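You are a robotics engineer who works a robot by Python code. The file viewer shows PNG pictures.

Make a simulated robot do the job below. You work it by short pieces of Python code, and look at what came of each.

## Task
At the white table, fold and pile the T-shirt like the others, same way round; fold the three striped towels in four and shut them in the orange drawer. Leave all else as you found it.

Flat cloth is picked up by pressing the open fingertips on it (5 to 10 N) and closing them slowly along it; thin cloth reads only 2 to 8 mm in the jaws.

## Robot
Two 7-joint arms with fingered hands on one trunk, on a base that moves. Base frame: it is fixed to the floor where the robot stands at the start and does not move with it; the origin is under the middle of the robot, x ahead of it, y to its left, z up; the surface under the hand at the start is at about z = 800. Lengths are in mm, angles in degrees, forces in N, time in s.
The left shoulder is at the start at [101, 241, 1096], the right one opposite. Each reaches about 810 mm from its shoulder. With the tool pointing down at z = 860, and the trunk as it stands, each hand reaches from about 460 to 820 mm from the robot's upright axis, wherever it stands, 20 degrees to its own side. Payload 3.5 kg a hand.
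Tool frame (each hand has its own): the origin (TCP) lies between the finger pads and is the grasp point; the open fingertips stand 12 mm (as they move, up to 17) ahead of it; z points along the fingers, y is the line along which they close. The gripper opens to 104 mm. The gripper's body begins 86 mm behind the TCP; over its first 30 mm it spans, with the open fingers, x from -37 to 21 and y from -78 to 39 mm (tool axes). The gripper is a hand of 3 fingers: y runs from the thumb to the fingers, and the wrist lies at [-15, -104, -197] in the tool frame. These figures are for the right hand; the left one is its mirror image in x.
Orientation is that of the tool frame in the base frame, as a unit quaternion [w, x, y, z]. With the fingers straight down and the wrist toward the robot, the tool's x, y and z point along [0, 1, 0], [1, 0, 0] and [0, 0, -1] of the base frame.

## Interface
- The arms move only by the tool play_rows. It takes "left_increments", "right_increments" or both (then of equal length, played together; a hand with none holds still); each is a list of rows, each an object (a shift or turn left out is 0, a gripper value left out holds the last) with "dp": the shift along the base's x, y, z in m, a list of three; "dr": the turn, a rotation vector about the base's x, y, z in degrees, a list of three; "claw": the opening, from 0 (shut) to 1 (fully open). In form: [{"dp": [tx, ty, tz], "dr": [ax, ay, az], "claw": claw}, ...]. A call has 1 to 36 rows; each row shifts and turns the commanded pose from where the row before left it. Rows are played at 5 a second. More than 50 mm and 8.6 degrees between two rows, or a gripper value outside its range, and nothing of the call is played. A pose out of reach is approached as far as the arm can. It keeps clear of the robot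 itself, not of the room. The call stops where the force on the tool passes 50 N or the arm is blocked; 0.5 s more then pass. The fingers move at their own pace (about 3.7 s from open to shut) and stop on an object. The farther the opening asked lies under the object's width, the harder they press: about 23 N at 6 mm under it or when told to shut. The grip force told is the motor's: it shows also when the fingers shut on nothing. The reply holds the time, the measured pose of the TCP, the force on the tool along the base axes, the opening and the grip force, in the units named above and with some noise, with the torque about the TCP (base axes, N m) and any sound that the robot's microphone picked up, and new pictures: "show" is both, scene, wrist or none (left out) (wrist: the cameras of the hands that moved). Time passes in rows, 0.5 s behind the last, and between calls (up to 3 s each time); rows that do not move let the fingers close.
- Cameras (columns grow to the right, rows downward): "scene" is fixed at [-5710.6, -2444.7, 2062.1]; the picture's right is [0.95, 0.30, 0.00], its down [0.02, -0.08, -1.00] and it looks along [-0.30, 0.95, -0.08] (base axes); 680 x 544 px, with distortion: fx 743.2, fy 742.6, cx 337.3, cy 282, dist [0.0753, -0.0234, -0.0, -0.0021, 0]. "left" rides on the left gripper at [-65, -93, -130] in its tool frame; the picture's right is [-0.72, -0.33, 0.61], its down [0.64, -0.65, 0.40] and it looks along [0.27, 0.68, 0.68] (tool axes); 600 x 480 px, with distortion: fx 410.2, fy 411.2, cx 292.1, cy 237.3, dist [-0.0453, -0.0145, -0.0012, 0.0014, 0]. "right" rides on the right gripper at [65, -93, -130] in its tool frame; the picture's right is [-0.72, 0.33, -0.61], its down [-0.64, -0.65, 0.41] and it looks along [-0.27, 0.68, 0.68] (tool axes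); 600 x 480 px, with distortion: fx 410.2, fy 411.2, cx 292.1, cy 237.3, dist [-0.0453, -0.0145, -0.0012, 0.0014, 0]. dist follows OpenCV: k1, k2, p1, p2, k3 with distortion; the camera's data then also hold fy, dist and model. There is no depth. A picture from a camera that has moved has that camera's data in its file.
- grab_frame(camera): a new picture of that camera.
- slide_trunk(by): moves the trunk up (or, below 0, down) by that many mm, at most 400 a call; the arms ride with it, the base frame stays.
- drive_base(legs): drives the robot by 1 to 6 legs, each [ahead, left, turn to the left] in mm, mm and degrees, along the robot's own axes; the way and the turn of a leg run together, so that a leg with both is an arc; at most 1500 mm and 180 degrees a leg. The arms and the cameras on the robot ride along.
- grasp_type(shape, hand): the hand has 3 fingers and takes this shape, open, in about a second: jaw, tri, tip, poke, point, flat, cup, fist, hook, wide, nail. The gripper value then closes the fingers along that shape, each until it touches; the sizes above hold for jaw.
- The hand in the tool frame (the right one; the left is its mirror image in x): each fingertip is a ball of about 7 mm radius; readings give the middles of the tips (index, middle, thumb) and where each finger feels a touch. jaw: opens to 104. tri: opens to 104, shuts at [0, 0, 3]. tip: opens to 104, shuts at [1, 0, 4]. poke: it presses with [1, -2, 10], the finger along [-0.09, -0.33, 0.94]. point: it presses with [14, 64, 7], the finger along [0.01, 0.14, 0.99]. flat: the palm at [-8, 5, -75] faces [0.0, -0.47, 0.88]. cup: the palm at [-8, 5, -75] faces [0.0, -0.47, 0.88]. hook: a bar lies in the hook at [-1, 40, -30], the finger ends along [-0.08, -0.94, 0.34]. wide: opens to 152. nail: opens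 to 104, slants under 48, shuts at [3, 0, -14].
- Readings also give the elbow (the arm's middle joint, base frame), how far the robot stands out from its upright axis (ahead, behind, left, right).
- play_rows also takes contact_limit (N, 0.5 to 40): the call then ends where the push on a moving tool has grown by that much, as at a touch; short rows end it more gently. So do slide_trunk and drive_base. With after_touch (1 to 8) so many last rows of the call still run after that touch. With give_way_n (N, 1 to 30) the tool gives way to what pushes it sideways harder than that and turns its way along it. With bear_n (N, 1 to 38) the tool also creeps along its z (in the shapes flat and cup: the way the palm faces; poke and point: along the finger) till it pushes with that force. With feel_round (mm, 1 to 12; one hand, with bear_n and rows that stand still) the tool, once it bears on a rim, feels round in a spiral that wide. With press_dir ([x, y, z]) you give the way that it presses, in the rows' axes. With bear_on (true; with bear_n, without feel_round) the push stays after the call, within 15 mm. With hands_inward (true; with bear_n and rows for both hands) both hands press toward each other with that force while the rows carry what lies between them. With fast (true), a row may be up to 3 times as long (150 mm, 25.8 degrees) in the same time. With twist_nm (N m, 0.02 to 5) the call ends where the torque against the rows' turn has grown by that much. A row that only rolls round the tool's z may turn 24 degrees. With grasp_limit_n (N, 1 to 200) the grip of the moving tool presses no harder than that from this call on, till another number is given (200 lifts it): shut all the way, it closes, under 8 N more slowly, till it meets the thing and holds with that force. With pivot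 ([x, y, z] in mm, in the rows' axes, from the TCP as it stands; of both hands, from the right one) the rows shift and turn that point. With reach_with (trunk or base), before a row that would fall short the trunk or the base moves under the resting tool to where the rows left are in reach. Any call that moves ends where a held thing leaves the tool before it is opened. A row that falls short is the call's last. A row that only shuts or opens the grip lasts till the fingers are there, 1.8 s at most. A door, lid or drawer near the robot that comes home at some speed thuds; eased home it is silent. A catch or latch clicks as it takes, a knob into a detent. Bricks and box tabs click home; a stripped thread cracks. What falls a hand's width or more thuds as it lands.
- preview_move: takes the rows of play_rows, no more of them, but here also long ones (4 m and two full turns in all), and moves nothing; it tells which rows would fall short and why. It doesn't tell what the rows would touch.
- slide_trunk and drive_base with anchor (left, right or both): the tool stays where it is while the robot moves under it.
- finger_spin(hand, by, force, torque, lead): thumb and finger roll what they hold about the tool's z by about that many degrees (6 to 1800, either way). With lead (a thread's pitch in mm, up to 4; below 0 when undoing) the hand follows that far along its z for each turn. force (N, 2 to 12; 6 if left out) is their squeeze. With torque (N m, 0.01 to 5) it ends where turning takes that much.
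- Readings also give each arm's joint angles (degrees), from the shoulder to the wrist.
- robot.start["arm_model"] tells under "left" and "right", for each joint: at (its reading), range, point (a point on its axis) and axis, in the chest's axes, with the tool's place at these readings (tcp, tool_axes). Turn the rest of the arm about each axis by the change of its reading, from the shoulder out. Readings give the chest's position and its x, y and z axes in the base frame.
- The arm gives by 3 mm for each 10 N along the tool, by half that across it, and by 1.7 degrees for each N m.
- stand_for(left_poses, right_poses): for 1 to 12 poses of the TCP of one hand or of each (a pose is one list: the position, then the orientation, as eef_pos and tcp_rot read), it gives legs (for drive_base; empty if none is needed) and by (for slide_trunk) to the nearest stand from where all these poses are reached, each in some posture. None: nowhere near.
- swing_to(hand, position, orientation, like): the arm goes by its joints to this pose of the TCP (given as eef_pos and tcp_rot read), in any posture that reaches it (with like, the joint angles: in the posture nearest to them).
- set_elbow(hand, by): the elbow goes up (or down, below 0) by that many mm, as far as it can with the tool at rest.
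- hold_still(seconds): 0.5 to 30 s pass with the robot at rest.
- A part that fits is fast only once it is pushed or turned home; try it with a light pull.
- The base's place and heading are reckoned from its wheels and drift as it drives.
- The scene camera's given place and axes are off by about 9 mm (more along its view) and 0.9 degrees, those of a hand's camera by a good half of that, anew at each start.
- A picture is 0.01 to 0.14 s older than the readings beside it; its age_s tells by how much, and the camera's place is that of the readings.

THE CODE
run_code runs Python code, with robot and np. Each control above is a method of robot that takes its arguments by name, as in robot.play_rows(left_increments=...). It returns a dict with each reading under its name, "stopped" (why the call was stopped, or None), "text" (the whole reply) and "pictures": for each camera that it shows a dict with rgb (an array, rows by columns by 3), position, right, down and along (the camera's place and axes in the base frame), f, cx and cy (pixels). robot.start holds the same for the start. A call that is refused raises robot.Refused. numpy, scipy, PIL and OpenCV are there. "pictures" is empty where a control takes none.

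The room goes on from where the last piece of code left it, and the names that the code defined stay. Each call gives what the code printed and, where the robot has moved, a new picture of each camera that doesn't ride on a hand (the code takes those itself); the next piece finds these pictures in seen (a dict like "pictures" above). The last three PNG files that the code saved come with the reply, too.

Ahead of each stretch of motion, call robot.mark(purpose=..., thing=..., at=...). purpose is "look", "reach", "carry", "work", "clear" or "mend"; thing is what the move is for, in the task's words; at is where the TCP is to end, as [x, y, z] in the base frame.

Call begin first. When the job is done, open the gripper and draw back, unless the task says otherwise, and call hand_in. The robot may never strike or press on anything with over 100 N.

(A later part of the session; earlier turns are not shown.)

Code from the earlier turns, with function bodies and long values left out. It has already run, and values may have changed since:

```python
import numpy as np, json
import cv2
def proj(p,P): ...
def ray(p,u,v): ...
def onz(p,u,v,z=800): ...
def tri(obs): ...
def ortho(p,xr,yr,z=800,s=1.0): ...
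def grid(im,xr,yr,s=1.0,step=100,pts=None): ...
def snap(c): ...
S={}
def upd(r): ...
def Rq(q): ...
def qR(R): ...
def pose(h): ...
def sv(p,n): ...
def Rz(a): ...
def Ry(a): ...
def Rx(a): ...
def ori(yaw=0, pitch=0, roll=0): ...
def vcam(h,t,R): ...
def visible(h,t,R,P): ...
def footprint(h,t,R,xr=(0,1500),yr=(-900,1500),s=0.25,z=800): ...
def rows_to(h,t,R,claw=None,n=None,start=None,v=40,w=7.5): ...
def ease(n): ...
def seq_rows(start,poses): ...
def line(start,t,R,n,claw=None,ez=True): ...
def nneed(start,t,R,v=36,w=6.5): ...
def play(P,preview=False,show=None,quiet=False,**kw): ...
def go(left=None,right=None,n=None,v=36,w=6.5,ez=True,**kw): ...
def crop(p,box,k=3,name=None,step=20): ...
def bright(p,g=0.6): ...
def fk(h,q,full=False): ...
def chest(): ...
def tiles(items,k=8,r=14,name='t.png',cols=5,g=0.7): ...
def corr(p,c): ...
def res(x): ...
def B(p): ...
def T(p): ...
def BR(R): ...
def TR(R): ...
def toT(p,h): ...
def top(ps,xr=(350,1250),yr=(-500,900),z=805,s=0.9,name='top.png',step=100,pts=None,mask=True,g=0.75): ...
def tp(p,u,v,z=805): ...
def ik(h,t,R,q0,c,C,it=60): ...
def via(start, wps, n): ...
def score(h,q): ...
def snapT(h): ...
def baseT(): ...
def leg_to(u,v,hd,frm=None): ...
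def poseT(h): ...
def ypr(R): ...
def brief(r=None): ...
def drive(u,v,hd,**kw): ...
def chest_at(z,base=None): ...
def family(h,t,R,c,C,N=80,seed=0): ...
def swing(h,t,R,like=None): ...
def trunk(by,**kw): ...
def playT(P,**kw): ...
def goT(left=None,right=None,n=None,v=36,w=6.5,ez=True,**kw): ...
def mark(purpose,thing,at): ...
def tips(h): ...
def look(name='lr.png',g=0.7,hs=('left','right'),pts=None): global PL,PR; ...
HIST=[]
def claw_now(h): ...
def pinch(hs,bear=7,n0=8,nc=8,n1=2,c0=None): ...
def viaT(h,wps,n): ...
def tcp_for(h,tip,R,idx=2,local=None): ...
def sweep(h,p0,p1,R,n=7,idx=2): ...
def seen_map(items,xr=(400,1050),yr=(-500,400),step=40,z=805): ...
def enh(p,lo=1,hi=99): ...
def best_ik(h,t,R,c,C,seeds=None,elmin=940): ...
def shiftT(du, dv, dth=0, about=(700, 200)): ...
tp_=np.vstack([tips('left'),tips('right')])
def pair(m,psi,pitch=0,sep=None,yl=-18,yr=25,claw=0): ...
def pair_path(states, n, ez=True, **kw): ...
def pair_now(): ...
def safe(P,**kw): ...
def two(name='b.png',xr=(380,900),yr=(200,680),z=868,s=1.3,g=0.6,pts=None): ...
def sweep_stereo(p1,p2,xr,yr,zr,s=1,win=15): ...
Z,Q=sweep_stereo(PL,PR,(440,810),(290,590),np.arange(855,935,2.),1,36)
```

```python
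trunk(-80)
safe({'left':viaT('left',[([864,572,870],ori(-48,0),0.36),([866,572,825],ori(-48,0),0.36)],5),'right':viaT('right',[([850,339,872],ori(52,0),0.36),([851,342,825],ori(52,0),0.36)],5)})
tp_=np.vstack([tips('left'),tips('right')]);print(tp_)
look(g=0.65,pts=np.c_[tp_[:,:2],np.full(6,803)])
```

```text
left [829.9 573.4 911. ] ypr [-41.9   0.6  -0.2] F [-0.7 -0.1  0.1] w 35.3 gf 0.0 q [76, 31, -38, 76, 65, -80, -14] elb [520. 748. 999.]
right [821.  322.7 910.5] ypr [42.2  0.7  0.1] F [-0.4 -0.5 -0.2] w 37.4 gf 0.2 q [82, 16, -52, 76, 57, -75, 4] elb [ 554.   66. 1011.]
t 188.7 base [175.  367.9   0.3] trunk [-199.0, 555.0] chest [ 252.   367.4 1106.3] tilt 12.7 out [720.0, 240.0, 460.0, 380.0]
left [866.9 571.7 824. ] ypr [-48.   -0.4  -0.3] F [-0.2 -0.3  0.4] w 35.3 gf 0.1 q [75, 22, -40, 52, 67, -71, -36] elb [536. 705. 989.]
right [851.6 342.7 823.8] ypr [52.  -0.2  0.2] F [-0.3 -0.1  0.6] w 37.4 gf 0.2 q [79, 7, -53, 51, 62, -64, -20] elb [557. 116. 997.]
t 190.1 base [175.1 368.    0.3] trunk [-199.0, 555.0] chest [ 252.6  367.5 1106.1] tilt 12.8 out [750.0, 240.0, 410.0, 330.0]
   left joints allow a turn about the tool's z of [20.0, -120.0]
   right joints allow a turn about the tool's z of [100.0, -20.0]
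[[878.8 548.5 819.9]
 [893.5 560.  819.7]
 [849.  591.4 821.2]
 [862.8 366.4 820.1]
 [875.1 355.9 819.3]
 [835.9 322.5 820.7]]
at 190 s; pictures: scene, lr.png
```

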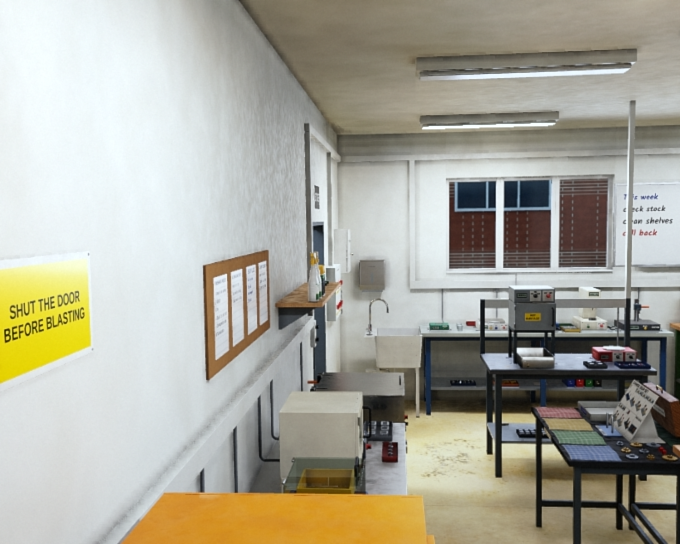

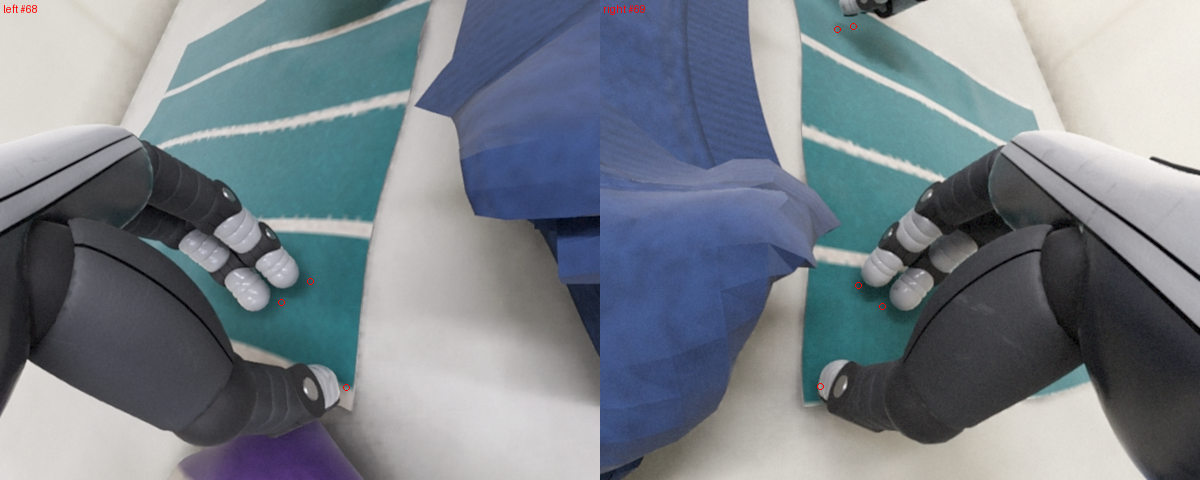

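```python
r=pinch(['left','right'],bear=7,n0=7,nc=6)
look(g=0.65)
```

```text
STOPPED stopped in row 9 (left hand): the held thing left the tool; the commanded pose is now the measured one
left [866.3 571.  810.2] ypr [-48.   -0.2  -0.3] F [ 0.7 -0.8  1.9] w 17.0 gf 17.9 q [74, 22, -40, 51, 66, -69, -37] elb [534. 704. 983.]
right [851.4 343.3 810.4] ypr [51.9 -0.   0.2] F [0.4 0.8 2.1] w 15.1 gf 15.7 q [78, 6, -53, 50, 62, -62, -21] elb [554. 118. 991.]
t 192.8 base [175.1 368.    0.3] trunk [-200.0, 554.0] chest [ 252.3  367.5 1106. ] tilt 12.8 out [750.0, 240.0, 410.0, 330.0]
   left_mean force [0.22, -0.33, 2.87]
   right_mean force [0.03, -0.05, 2.76]
   left joints allow a turn about the tool's z of [10.0, -120.0]
   right joints allow a turn about the tool's z of [100.0, -20.0]
   stopped in row 9 (left hand) the held thing left the tool; the commanded pose is now the measured one
at 194 s; pictures: scene, lr.png
```

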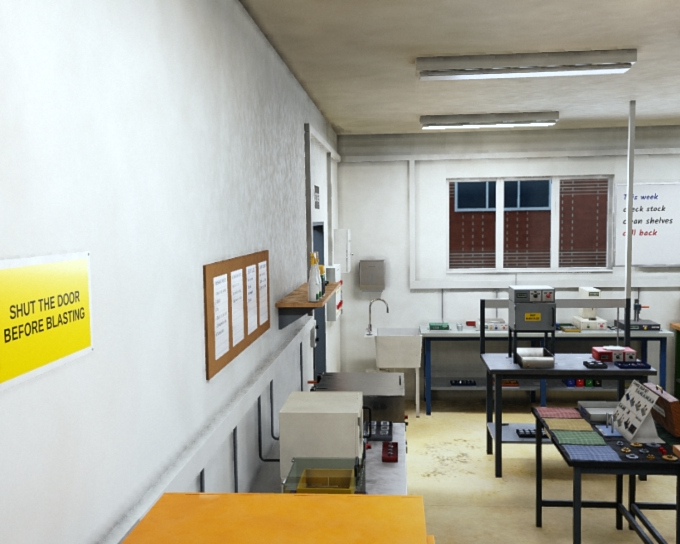

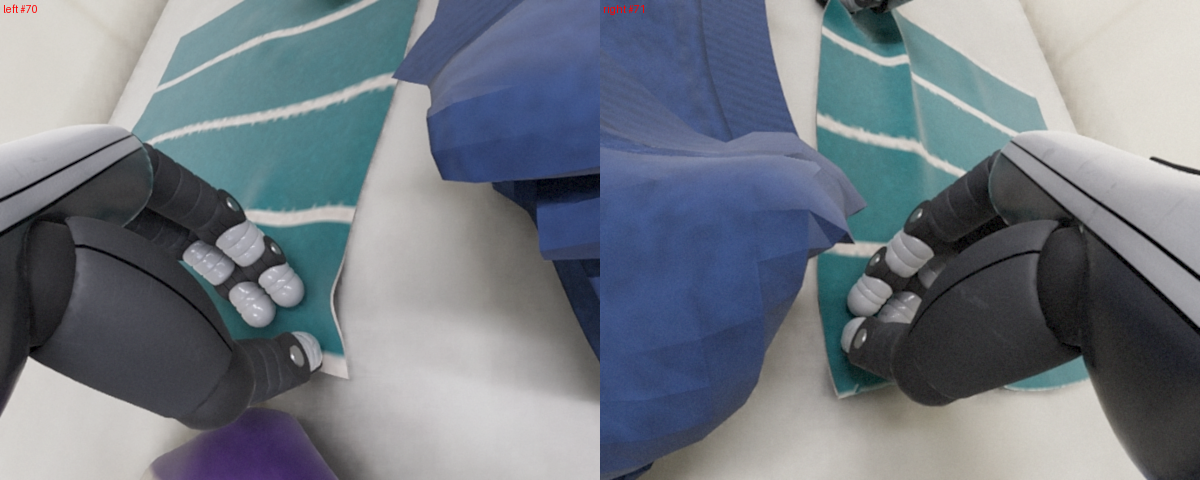

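```python
r=upd(robot.play_rows(left_increments=[{}]*3+[dict(claw=0.08),dict(claw=0),dict(claw=0)],right_increments=[{}]*3+[dict(claw=0.08),dict(claw=0),dict(claw=0)],bear_n=7));brief(r)
print(S['left_fingertips'],S['right_fingertips'])
look(g=0.65)
crop(PL,(220,240,400,400),4,'a.png');crop(PR,(180,240,360,420),4,'b.png')
```

```text
STOPPED stopped in row 5 (left hand): the held thing left the tool; the commanded pose is now the measured one
left [867.4 569.7 812.2] ypr [-48.    0.1  -0.3] F [-0.3 -0.2  5.7] w 0.0 gf 0.0 q [74, 22, -40, 51, 67, -69, -37] elb [534. 703. 984.]
right [852.1 343.7 812.5] ypr [52.   0.1  0.1] F [-0.7  0.4  0.1] w 0.0 gf 22.7 q [78, 6, -53, 50, 62, -62, -21] elb [555. 118. 992.]
t 196.4 base [175.  367.9   0.3] trunk [-200.0, 554.0] chest [ 252.1  367.3 1105.9] tilt 12.8 out [740.0, 240.0, 410.0, 330.0]
   left_mean force [0.68, -0.63, 5.77]
   right_mean force [-0.57, -0.15, 7.12]
   left joints allow a turn about the tool's z of [10.0, -120.0]
   right joints allow a turn about the tool's z of [100.0, -20.0]
   stopped in row 5 (left hand) the held thing left the tool; the commanded pose is now the measured one
[[-6.2, 3.5, 3.6], [10.8, 3.4, 4.4], [0.9, -5.7, 2.6]] [[7.6, 0.5, 3.1], [-12.3, -2.1, 2.7], [-1.6, 0.6, 2.4]]
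at 197 s; pictures: scene, lr.png, a.png, b.png
```

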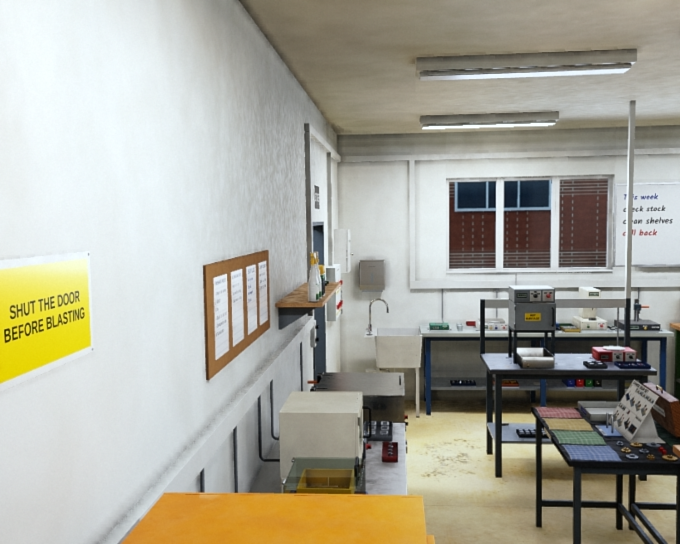

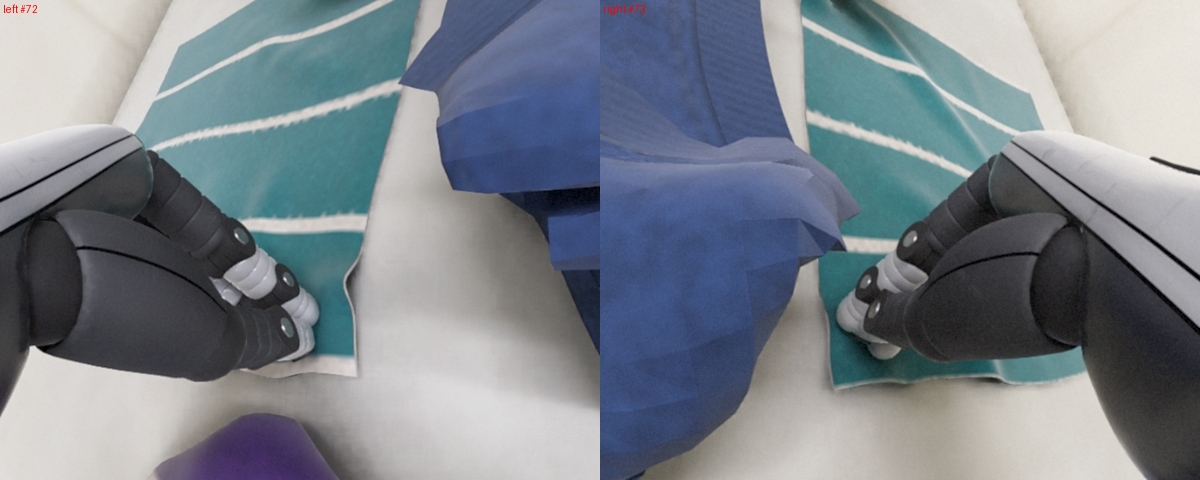

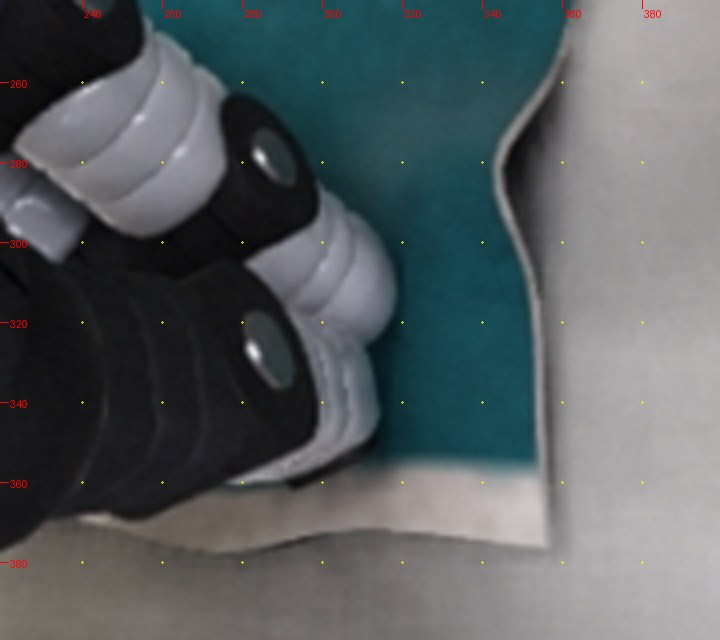

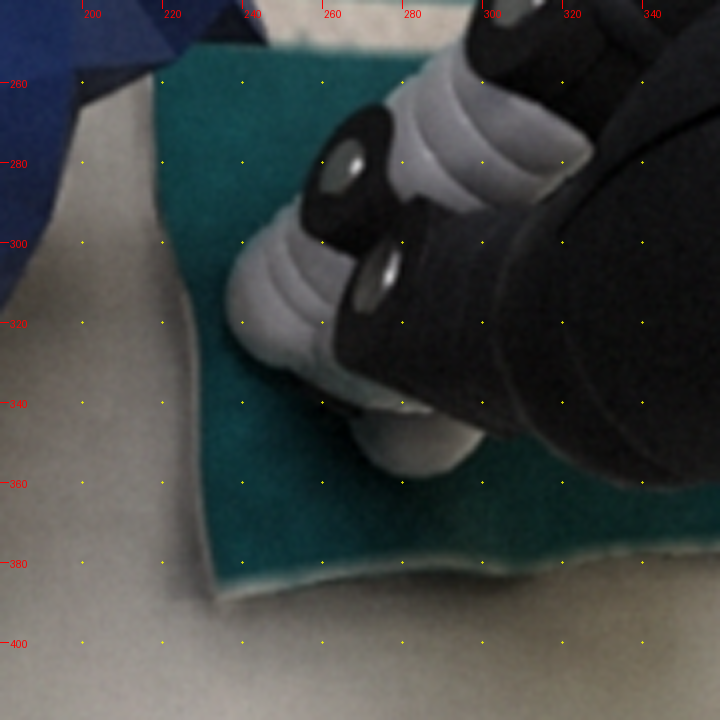

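```python
cl=onz(PL,356,376,802);cr=onz(PR,232,389,802);print(cl,cr)
def half(c): return c*104/2+7.5
def corner_pose(corner,yaw,c,ins=10,z=824):
    d=Rz(yaw).apply([1,0,0]);t=np.array(corner,float)+d*(ins+half(c));t[2]=z;return t
c=0.72
gl=corner_pose(cl,-48,c);gr=corner_pose(cr,52,c);print(gl,gr)
mark('mend',"the teal striped towel's near corners",gr)
P={}
for h,g,y in(('left',gl,-48),('right',gr,52)):
    t0,R0=poseT(h);a=t0+[0,0,16]
    P[h]=line((t0,R0),a,ori(y),2,None,False)+line((a,ori(y)),g+[0,0,2],ori(y),10,c,False)+[(g,ori(y),c)]*3
safe(P)
tp_=np.vstack([tips('left'),tips('right')]);print(tp_)
look(g=0.65,pts=np.c_[tp_[:,:2],np.full(6,803)])
```

```text
[840.  585.1 802. ] [835.8 321.9 802. ]
[876.8 544.2 824. ] [869.6 365.2 824. ]
left [876.9 544.3 821.2] ypr [-48.   -0.2  -0.3] F [-0.4  0.1  0.5] w 75.8 gf 0.1 q [77, 18, -40, 48, 65, -69, -36] elb [545. 683. 994.]
right [870.3 366.  824.6] ypr [52.   0.1  0.1] F [-0.4 -0.4  0.5] w 78.5 gf 0.0 q [84, -2, -51, 35, 63, -60, -27] elb [ 562.  160. 1020.]
t 200.2 base [175.1 368.    0.3] trunk [-200.0, 554.0] chest [ 252.6  367.5 1106. ] tilt 12.8 out [770.0, 240.0, 390.0, 300.0]
   left_mean force [-0.06, 0.22, 0.29]
   right_mean force [-0.23, -0.39, 0.39]
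   left joints allow a turn about the tool's z of [10.0, -110.0]
   right joints allow a turn about the tool's z of [80.0, 0.0]
[[902.6 506.9 817.2]
 [914.2 518.6 816.6]
 [847.1 577.  818. ]
 [893.4 404.2 820.7]
 [905.7 393.9 820.5]
 [843.8 330.2 820.1]]
at 200 s; pictures: scene, lr.png
```

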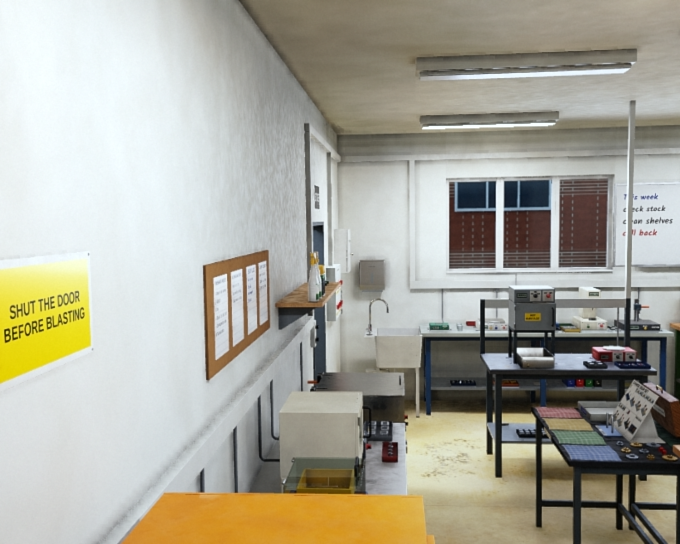

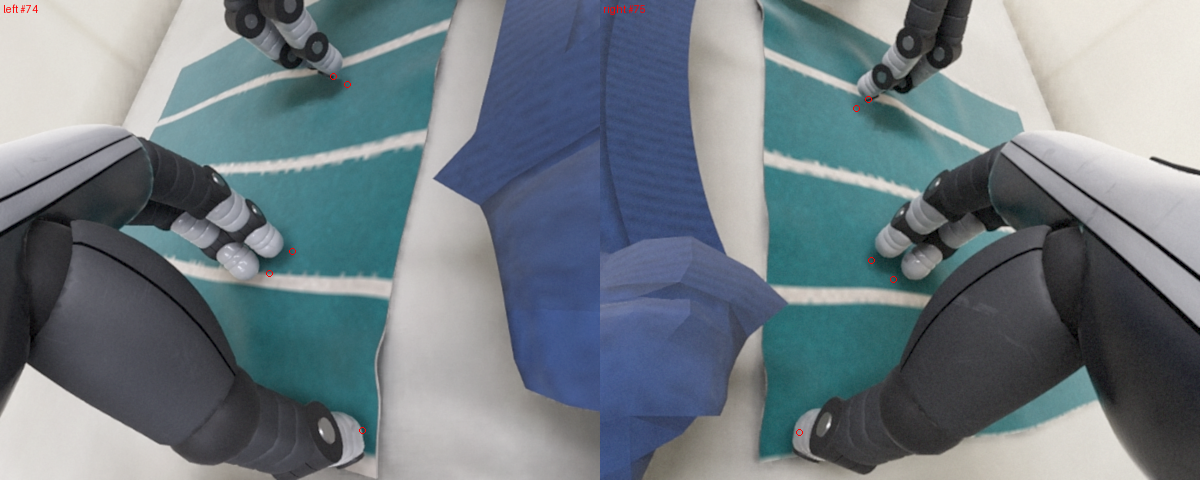

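```python
r=pinch(['left','right'],bear=6,n0=7,nc=14)
print(S['left_fingertips'],S['right_fingertips'])
look(g=0.65)
```

```text
left [877.4 543.1 810.7] ypr [-48.2   0.2   0.2] F [ 1.  -1.7  5.6] w 8.6 gf 22.7 q [76, 17, -40, 46, 65, -67, -37] elb [544. 680. 989.]
right [869.6 367.9 810.9] ypr [52.1  0.5  0.2] F [-0.9  2.2  5.9] w 9.9 gf 23.2 q [83, -3, -51, 33, 63, -59, -29] elb [ 560.  164. 1016.]
t 209.7 base [175.1 368.    0.3] trunk [-200.0, 554.0] chest [ 251.7  367.5 1106.1] tilt 12.7 out [750.0, 240.0, 380.0, 300.0]
   left_mean force [0.33, -0.99, 5.04]
   right_mean force [-0.23, 0.66, 4.88]
   left joints allow a turn about the tool's z of [10.0, -110.0]
   right joints allow a turn about the tool's z of [80.0, 0.0]
[[-6.0, 10.5, 2.7], [10.9, 8.8, 2.5], [-0.7, -2.5, -0.2]] [[4.1, 9.9, 2.7], [-11.3, 11.8, 2.1], [-0.2, -5.1, 1.2]]
at 210 s; pictures: scene, lr.png
```

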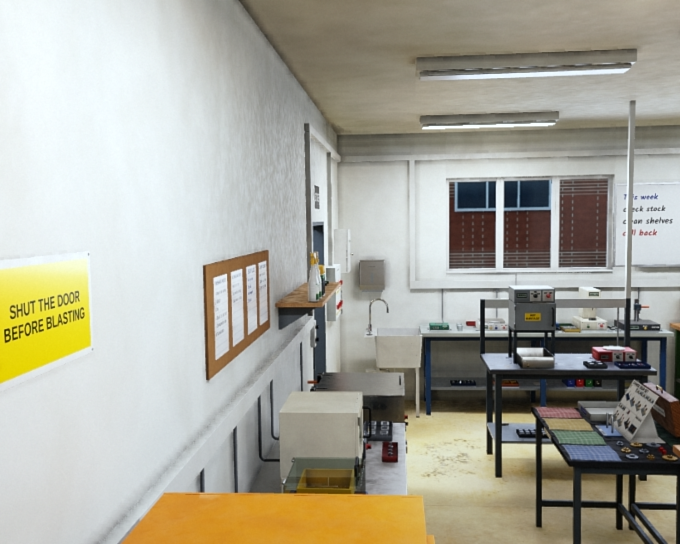

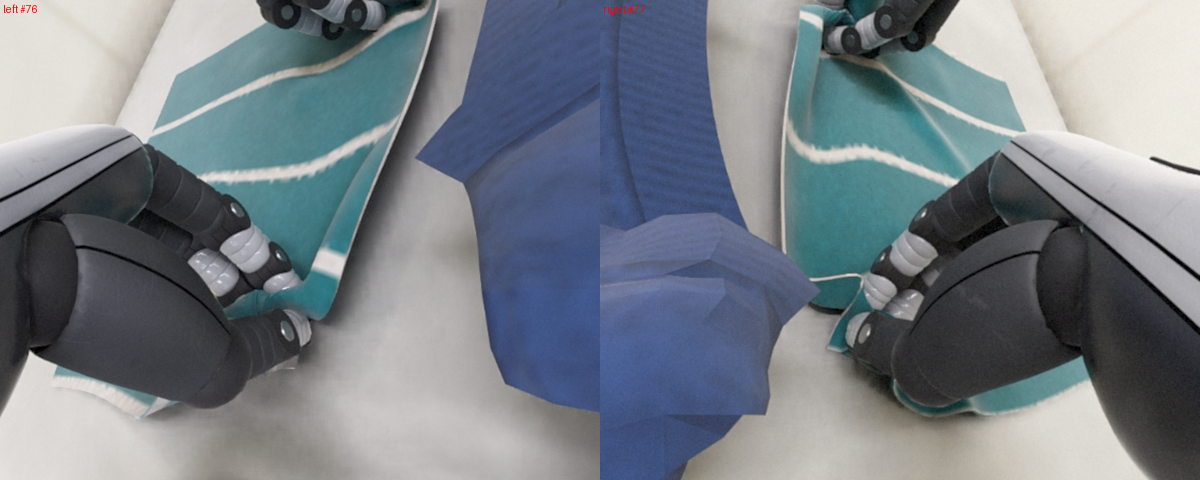

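```python
def hands_now():
    s=pair_now();yl=ypr(poseT('left')[1])[0]-s[3];yr=ypr(poseT('right')[1])[0]-s[3]
    return s,dict(sep=float(np.linalg.norm(poseT('left')[0]-poseT('right')[0])),yl=yl,yr=yr)
s,K=hands_now();print(s,K)
mark('carry',"the teal striped towel to the free table",[680,140,1000])
safe(pair_path([s,[885,452,900,s[3],0],[880,445,1030,0,0],[850,420,1125,0,0]],12,**K),quiet=True)
trunk(50)
drive(35,110,0)
look(g=0.65)
```

```text
[np.float64(873.4937859742661), np.float64(455.52620562675395), np.float64(810.8), np.float64(-2.5716826717391656), np.float64(0.3710053920915745)] {'sep': 175.35261617666268, 'yl': np.float64(-45.57901549838502), 'yr': np.float64(54.69207175952355)}
NOT PLAYED: right hand would fall short: row 7 (row 7: the arm is stretched; short by 34.0 mm and 1.0 degrees; another posture of the arm reaches the last pose; with reach_with the robot looks for a place from which the rows are in reach)
left fingertips at the last pose, as now bent (base frame): [[729.0, 661.0, 1117.0], [737.0, 676.0, 1118.0], [721.0, 673.0, 1120.0]]
right fingertips at the last pose, as now bent (base frame): [[765.0, 508.0, 1118.0], [779.0, 504.0, 1119.0], [762.0, 493.0, 1120.0]]
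Traceback (most recent call last):
  File "code70", line 7, in <module>
    safe(pair_path([s,[885,452,900,s[3],0],[880,445,1030,0,0],[850,420,1125,0,0]],12,**K),quiet=True)
    ~~~~^^^^^^^^^^^^^^^^^^^^^^^^^^^^^^^^^^^^^^^^^^^^^^^^^^^^^^^^^^^^^^^^^^^^^^^^^^^^^^^^^^^^^^^^^^^^^
  File "code50", line 28, in safe
    if 'every row' not in r['text']: print('NOT PLAYED:',r['text']);raise RuntimeError('out of reach')
                                                                    ^^^^^^^^^^^^^^^^^^^^^^^^^^^^^^^^^^
RuntimeError: out of reach
at 210 s; pictures: scene
```

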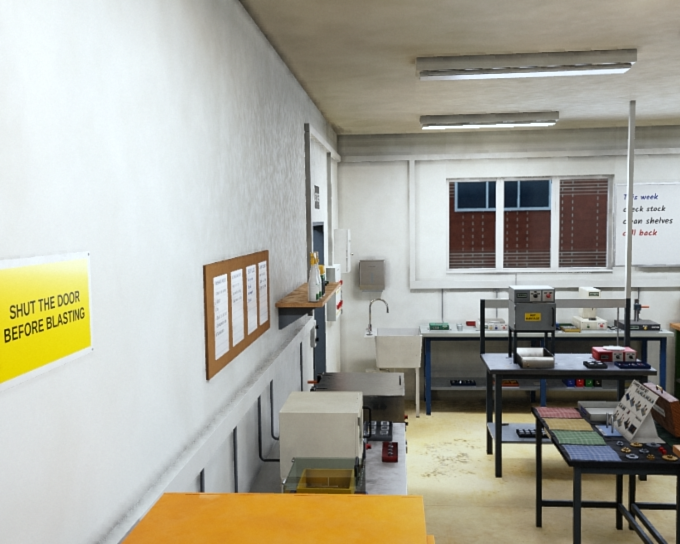

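```python
safe(pair_path([s,[873,450,900,s[3],0],[858,430,1030,0,2],[835,400,1125,0,5]],12,**K),quiet=True)
trunk(50)
drive(35,110,0)
look(g=0.65)
```

```text
left [ 835.7  488.7 1169.1] ypr [-45.5   4.5  -0.4] F [-0.3 -2.1 -0.3] w 5.7 gf 23.1 q [100, 8, -25, 51, 54, -96, -18] elb [ 555.  640. 1179.]
right [ 836.6  310.6 1169.1] ypr [54.6  4.4  0.2] F [-0.3  1.2 -0.7] w 7.3 gf 23.1 q [105, 0, -25, 37, 55, -92, -27] elb [ 552.  141. 1207.]
t 214.3 base [169.8 367.6   0.1] trunk [-250.0, 504.0] chest [ 235.6  367.6 1155.8] tilt 9.9 out [710.0, 240.0, 340.0, 300.0]
left [ 702.5  239.5 1170.8] ypr [-45.5   4.6  -0.3] F [ 0.1 -2.1 -0.3] w 5.7 gf 22.5 q [100, 8, -26, 51, 54, -96, -18] elb [ 423.  392. 1180.]
right [ 703.5   61.3 1171.1] ypr [54.6  4.6 -0. ] F [-0.1  0.6  0.1] w 7.3 gf 23.0 q [105, 0, -25, 37, 55, -92, -27] elb [ 420. -107. 1208.]
t 216.9 base [ 44.  117.4  -0. ] trunk [-250.0, 504.0] chest [ 102.7  118.3 1156. ] tilt 9.8 out [710.0, 240.0, 340.0, 300.0]
at 219 s; pictures: scene, lr.png
```

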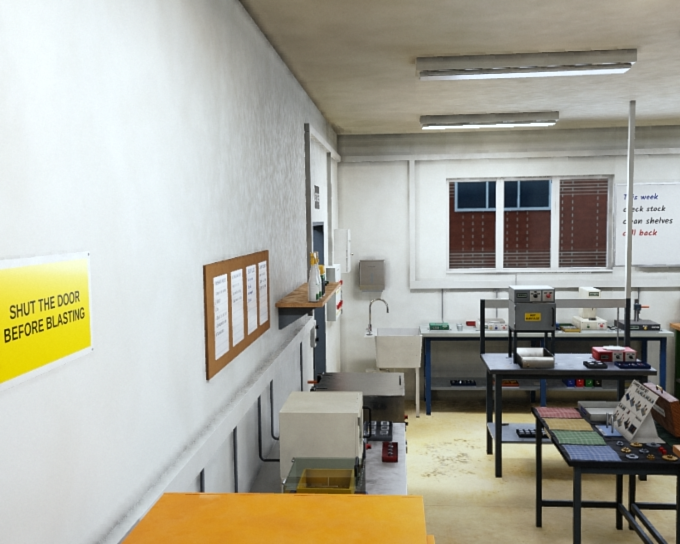

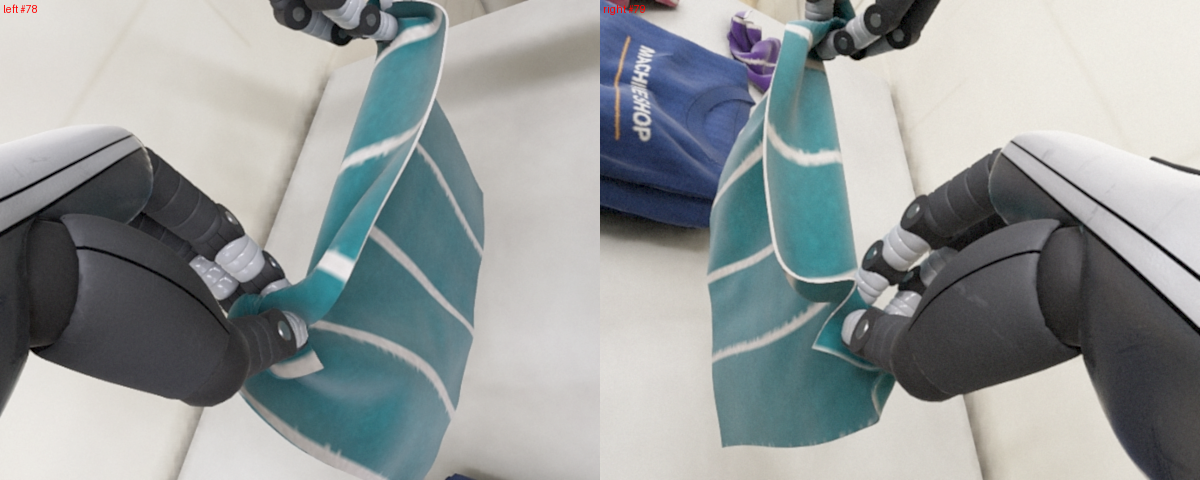

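```python
s,K=hands_now();K['sep']=174
mark('work',"the teal striped towel: first fold",[655,140,825])
A_=pair_path([s,[725,142,1110,0,3],[735,140,1075,0,0]],6,**K)
B_=pair_path([[735,140,1075,0,0],[700,140,1035,0,0],[620,140,960,0,0],[560,140,915,0,0]],12,**K)
safe({h:A_[h]+B_[h] for h in A_})
look(g=0.7);two(xr=(480,900),yr=(-80,360),z=803,s=1.4,g=0.7)
```

```text
left [559.9 227.  914.9] ypr [-45.9   0.1  -0.1] F [-0.3 -0.8  0.2] w 5.7 gf 23.1 q [52, 25, -33, 110, 50, -89, 2] elb [326. 474. 961.]
right [559.5  52.9 914.3] ypr [54.1 -0.3 -0.1] F [-0.5  0.6  0.5] w 7.6 gf 23.1 q [55, 20, -37, 105, 52, -89, -3] elb [ 344. -210.  966.]
t 223.2 base [ 43.8 117.   -0. ] trunk [-250.0, 504.0] chest [ 102.6  118.2 1156.4] tilt 9.8 out [570.0, 240.0, 430.0, 400.0]
   left joints allow a turn about the tool's z of [170.0, -60.0]
   right joints allow a turn about the tool's z of [70.0, -160.0]
at 223 s; pictures: scene, lr.png, b.png
```

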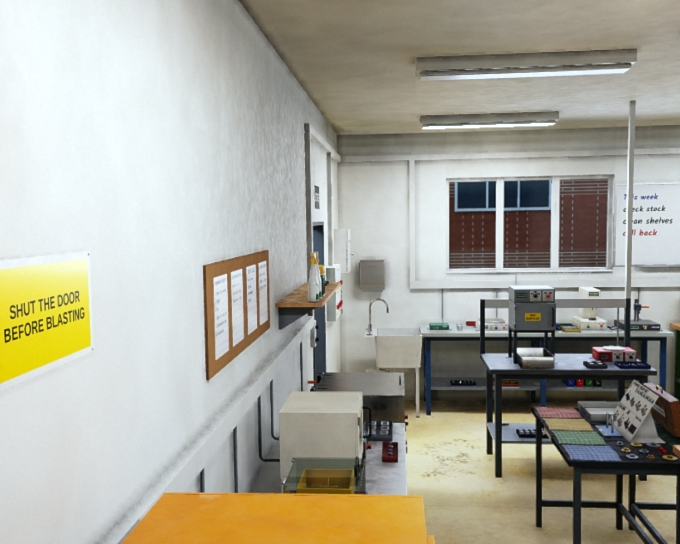

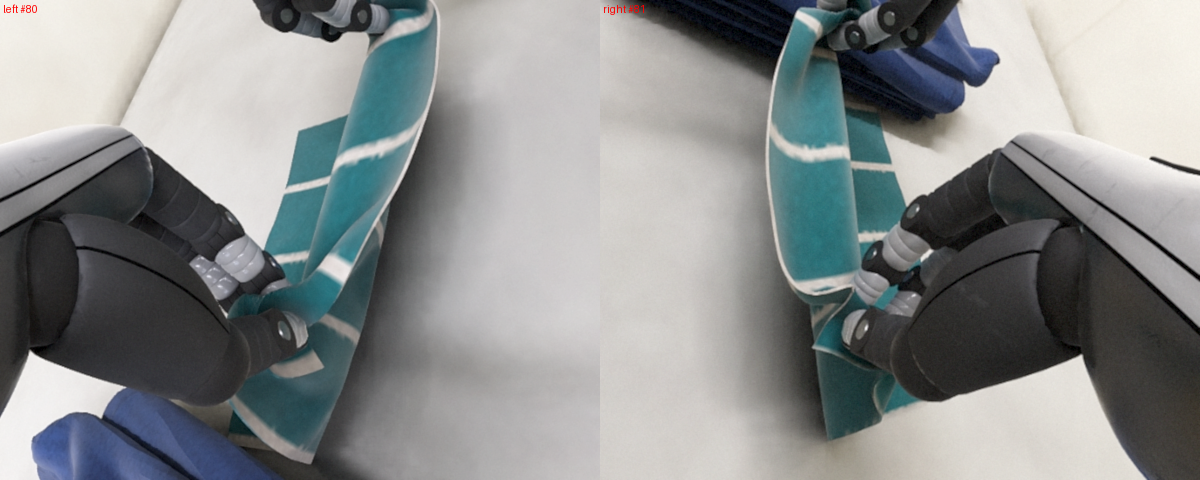

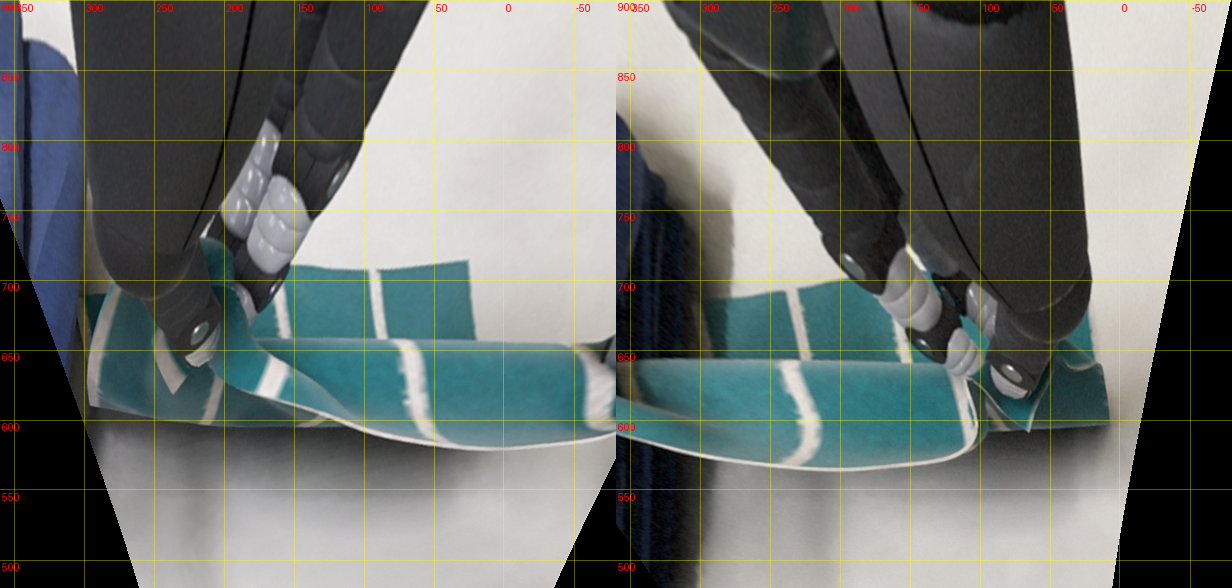

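```python
a,b=HIST[78],HIST[79]
for n,o in dict(cR=[(a,483,193),(b,122,446)],s1=[(a,483,255),(b,113,359)],s2=[(a,473,333),(b,109,279)],s3=[(a,455,416),(b,112,203)],
  e2=[(a,418,135),(b,167,140)]).items():print(n,tri(o))
print(a['pose'][0],b['pose'][0])
crop(a,(220,0,520,480),2.5,'a.png');crop(b,(80,0,380,480),2.5,'b.png')
```

```text
cR (array([727.8,  35.9, 941.8]), [array([3.9, 0.1]), array([ 4.7, -1.1])])
s1 (array([718.8, 103.7, 945. ]), [array([2.1, 0.2]), array([ 2.3, -0.3])])
s2 (array([715.4, 175.6, 945.8]), [array([2.7, 0.4]), array([ 2.5, -0.2])])
s3 (array([710.7, 244.6, 964.8]), [array([2.6, 0.6]), array([ 2.1, -0.1])])
e2 (array([ 668.2,  150.5, 1163.4]), [array([6.1, 0.6]), array([ 5.6, -0.5])])
[ 702.5  239.5 1170.8] [ 703.5   61.3 1171.1]
at 223 s; pictures: a.png, b.png
```

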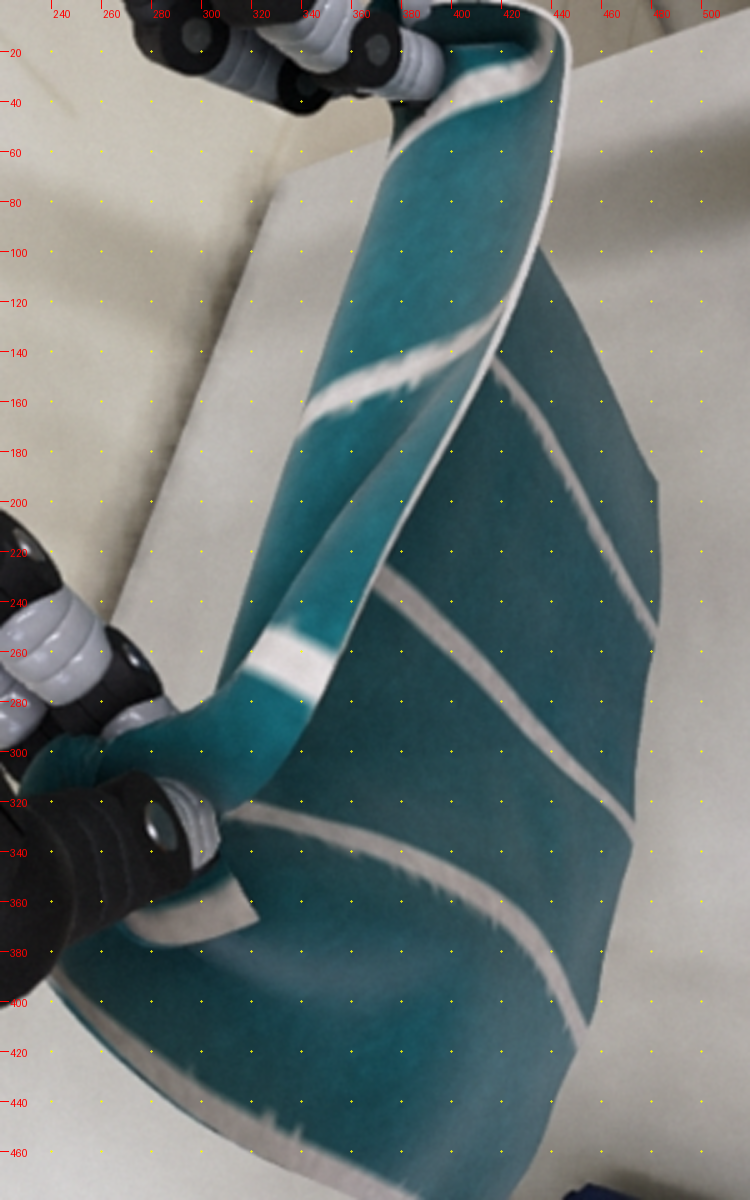

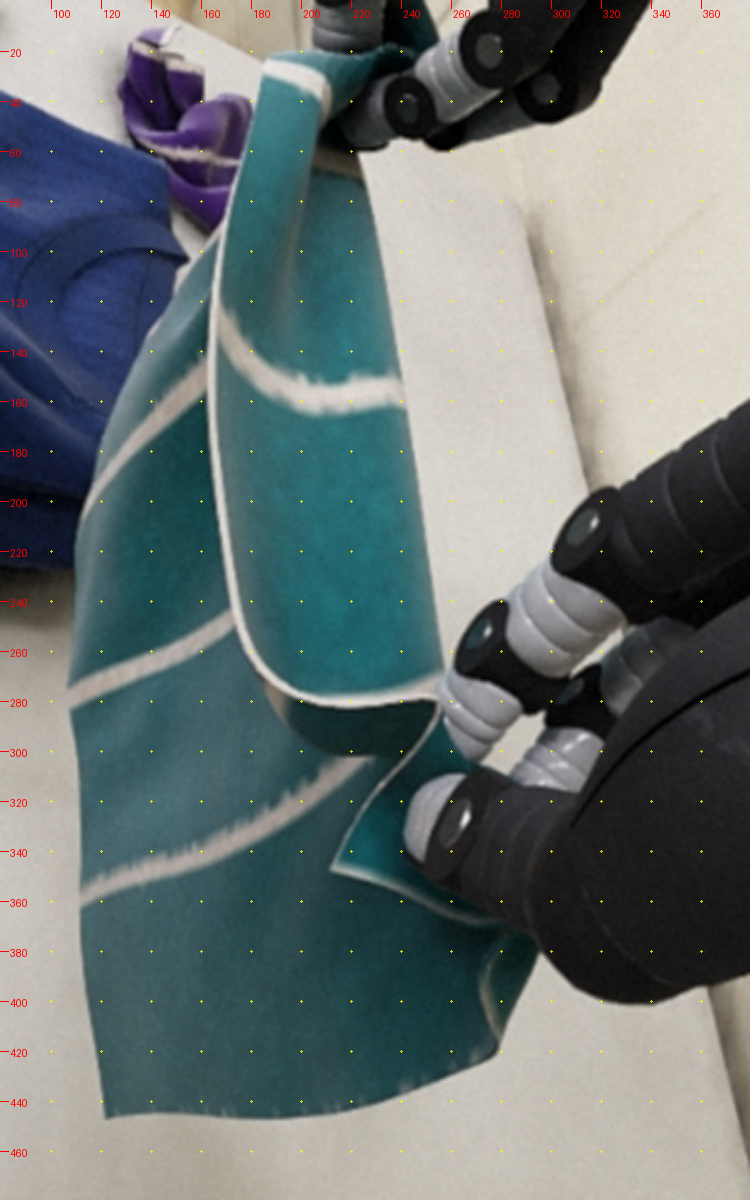

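```python
def with_dz(P,dzs):
    # right hand higher than left by dz (list per row)
    dzs=np.broadcast_to(dzs,len(P['left']))
    return {'left':[(q[0]-[0,0,d/2],q[1],q[2]) for q,d in zip(P['left'],dzs)],'right':[(q[0]+[0,0,d/2],q[1],q[2]) for q,d in zip(P['right'],dzs)]}
def cat(*Ps): return {h:sum([list(P[h]) for P in Ps],[]) for h in Ps[0]}
s,K=hands_now();K['sep']=173
mark('mend',"the teal striped towel: land it clear of the pile",[560,110,915])
A_=with_dz(pair_path([s,[640,135,1020,0,0],[700,118,1075,0,0],[730,112,1068,0,0]],11,**K),np.linspace(2,18,11))
B_=with_dz(pair_path([[730,112,1068,0,0],[700,112,1030,0,0],[620,112,955,0,0],[556,112,905,0,0]],12,**K),18)
safe(cat(A_,{h:[A_[h][-1]]*2 for h in A_},B_))
look(g=0.7);two(xr=(480,900),yr=(-80,360),z=803,s=1.4,g=0.7)
```

```text
left [556.  198.5 895.9] ypr [-45.7   0.1  -0.1] F [ 0.4 -0.8  0.6] w 5.7 gf 22.6 q [53, 25, -40, 109, 47, -85, 7] elb [330. 468. 961.]
right [556.   25.7 914.2] ypr [54.2  0.4  0.1] F [0.3 0.3 0.2] w 7.6 gf 23.3 q [54, 26, -36, 108, 56, -86, -3] elb [ 334. -241.  971.]
t 229.1 base [ 43.8 117.   -0. ] trunk [-250.0, 504.0] chest [ 102.7  118.3 1155.9] tilt 9.8 out [560.0, 240.0, 420.0, 430.0]
   left joints allow a turn about the tool's z of [170.0, -60.0]
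   right joints allow a turn about the tool's z of [70.0, -160.0]
at 229 s; pictures: scene, lr.png, b.png
```

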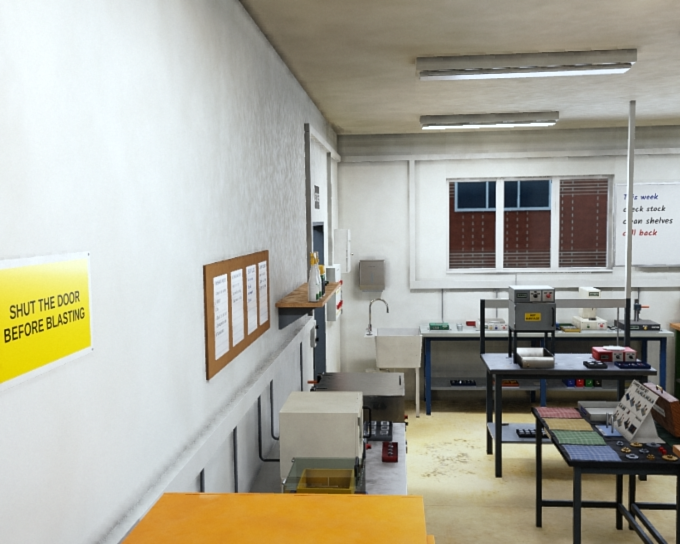

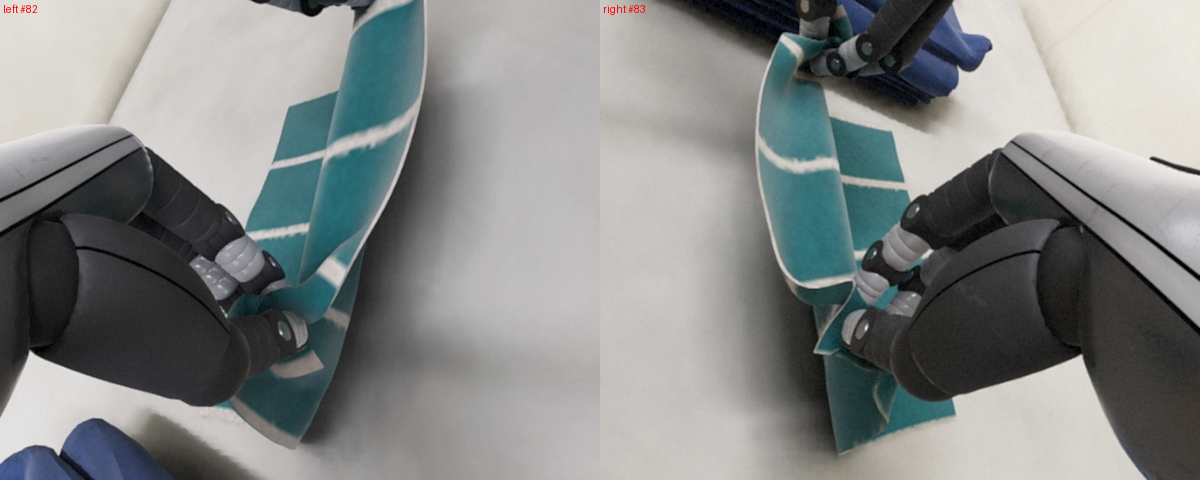

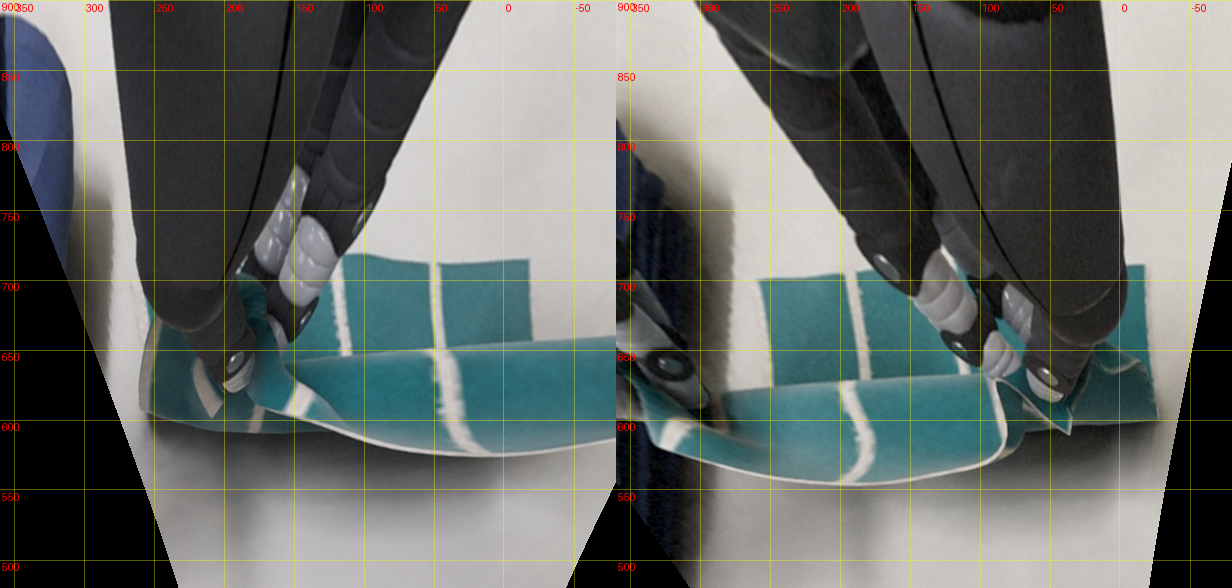

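```python
mark('work',"the teal striped towel: first fold",[642,115,826])
Rl,Rr=poseT('left')[1],poseT('right')[1]
safe({'left':viaT('left',[([595,200,875],Rz(3)*Rl,0),([630,202,826],Rz(6)*Rl,0)],8),'right':viaT('right',[([610,28,888],Rz(3)*Rr,0),([656,31,826],Rz(6)*Rr,0)],8)})
look(g=0.7);two(xr=(480,800),yr=(-80,360),z=806,s=1.4,g=0.7)
```

```text
left [630.2 201.9 825.8] ypr [-39.8   0.1   0.1] F [ 0.3 -0.7  0.4] w 5.7 gf 23.3 q [53, 19, -42, 86, 42, -71, 0] elb [338. 439. 956.]
right [656.4  31.  826.3] ypr [60.3 -0.1  0.1] F [-0.5 -0.2  0.4] w 7.6 gf 23.0 q [61, 15, -40, 67, 59, -71, -33] elb [ 367. -183.  984.]
t 231.1 base [ 43.8 117.   -0. ] trunk [-250.0, 504.0] chest [ 102.6  118.2 1156. ] tilt 9.8 out [660.0, 240.0, 400.0, 380.0]
   left joints allow a turn about the tool's z of [70.0, -130.0]
   right joints allow a turn about the tool's z of [140.0, -30.0]
at 231 s; pictures: scene, lr.png, b.png
```

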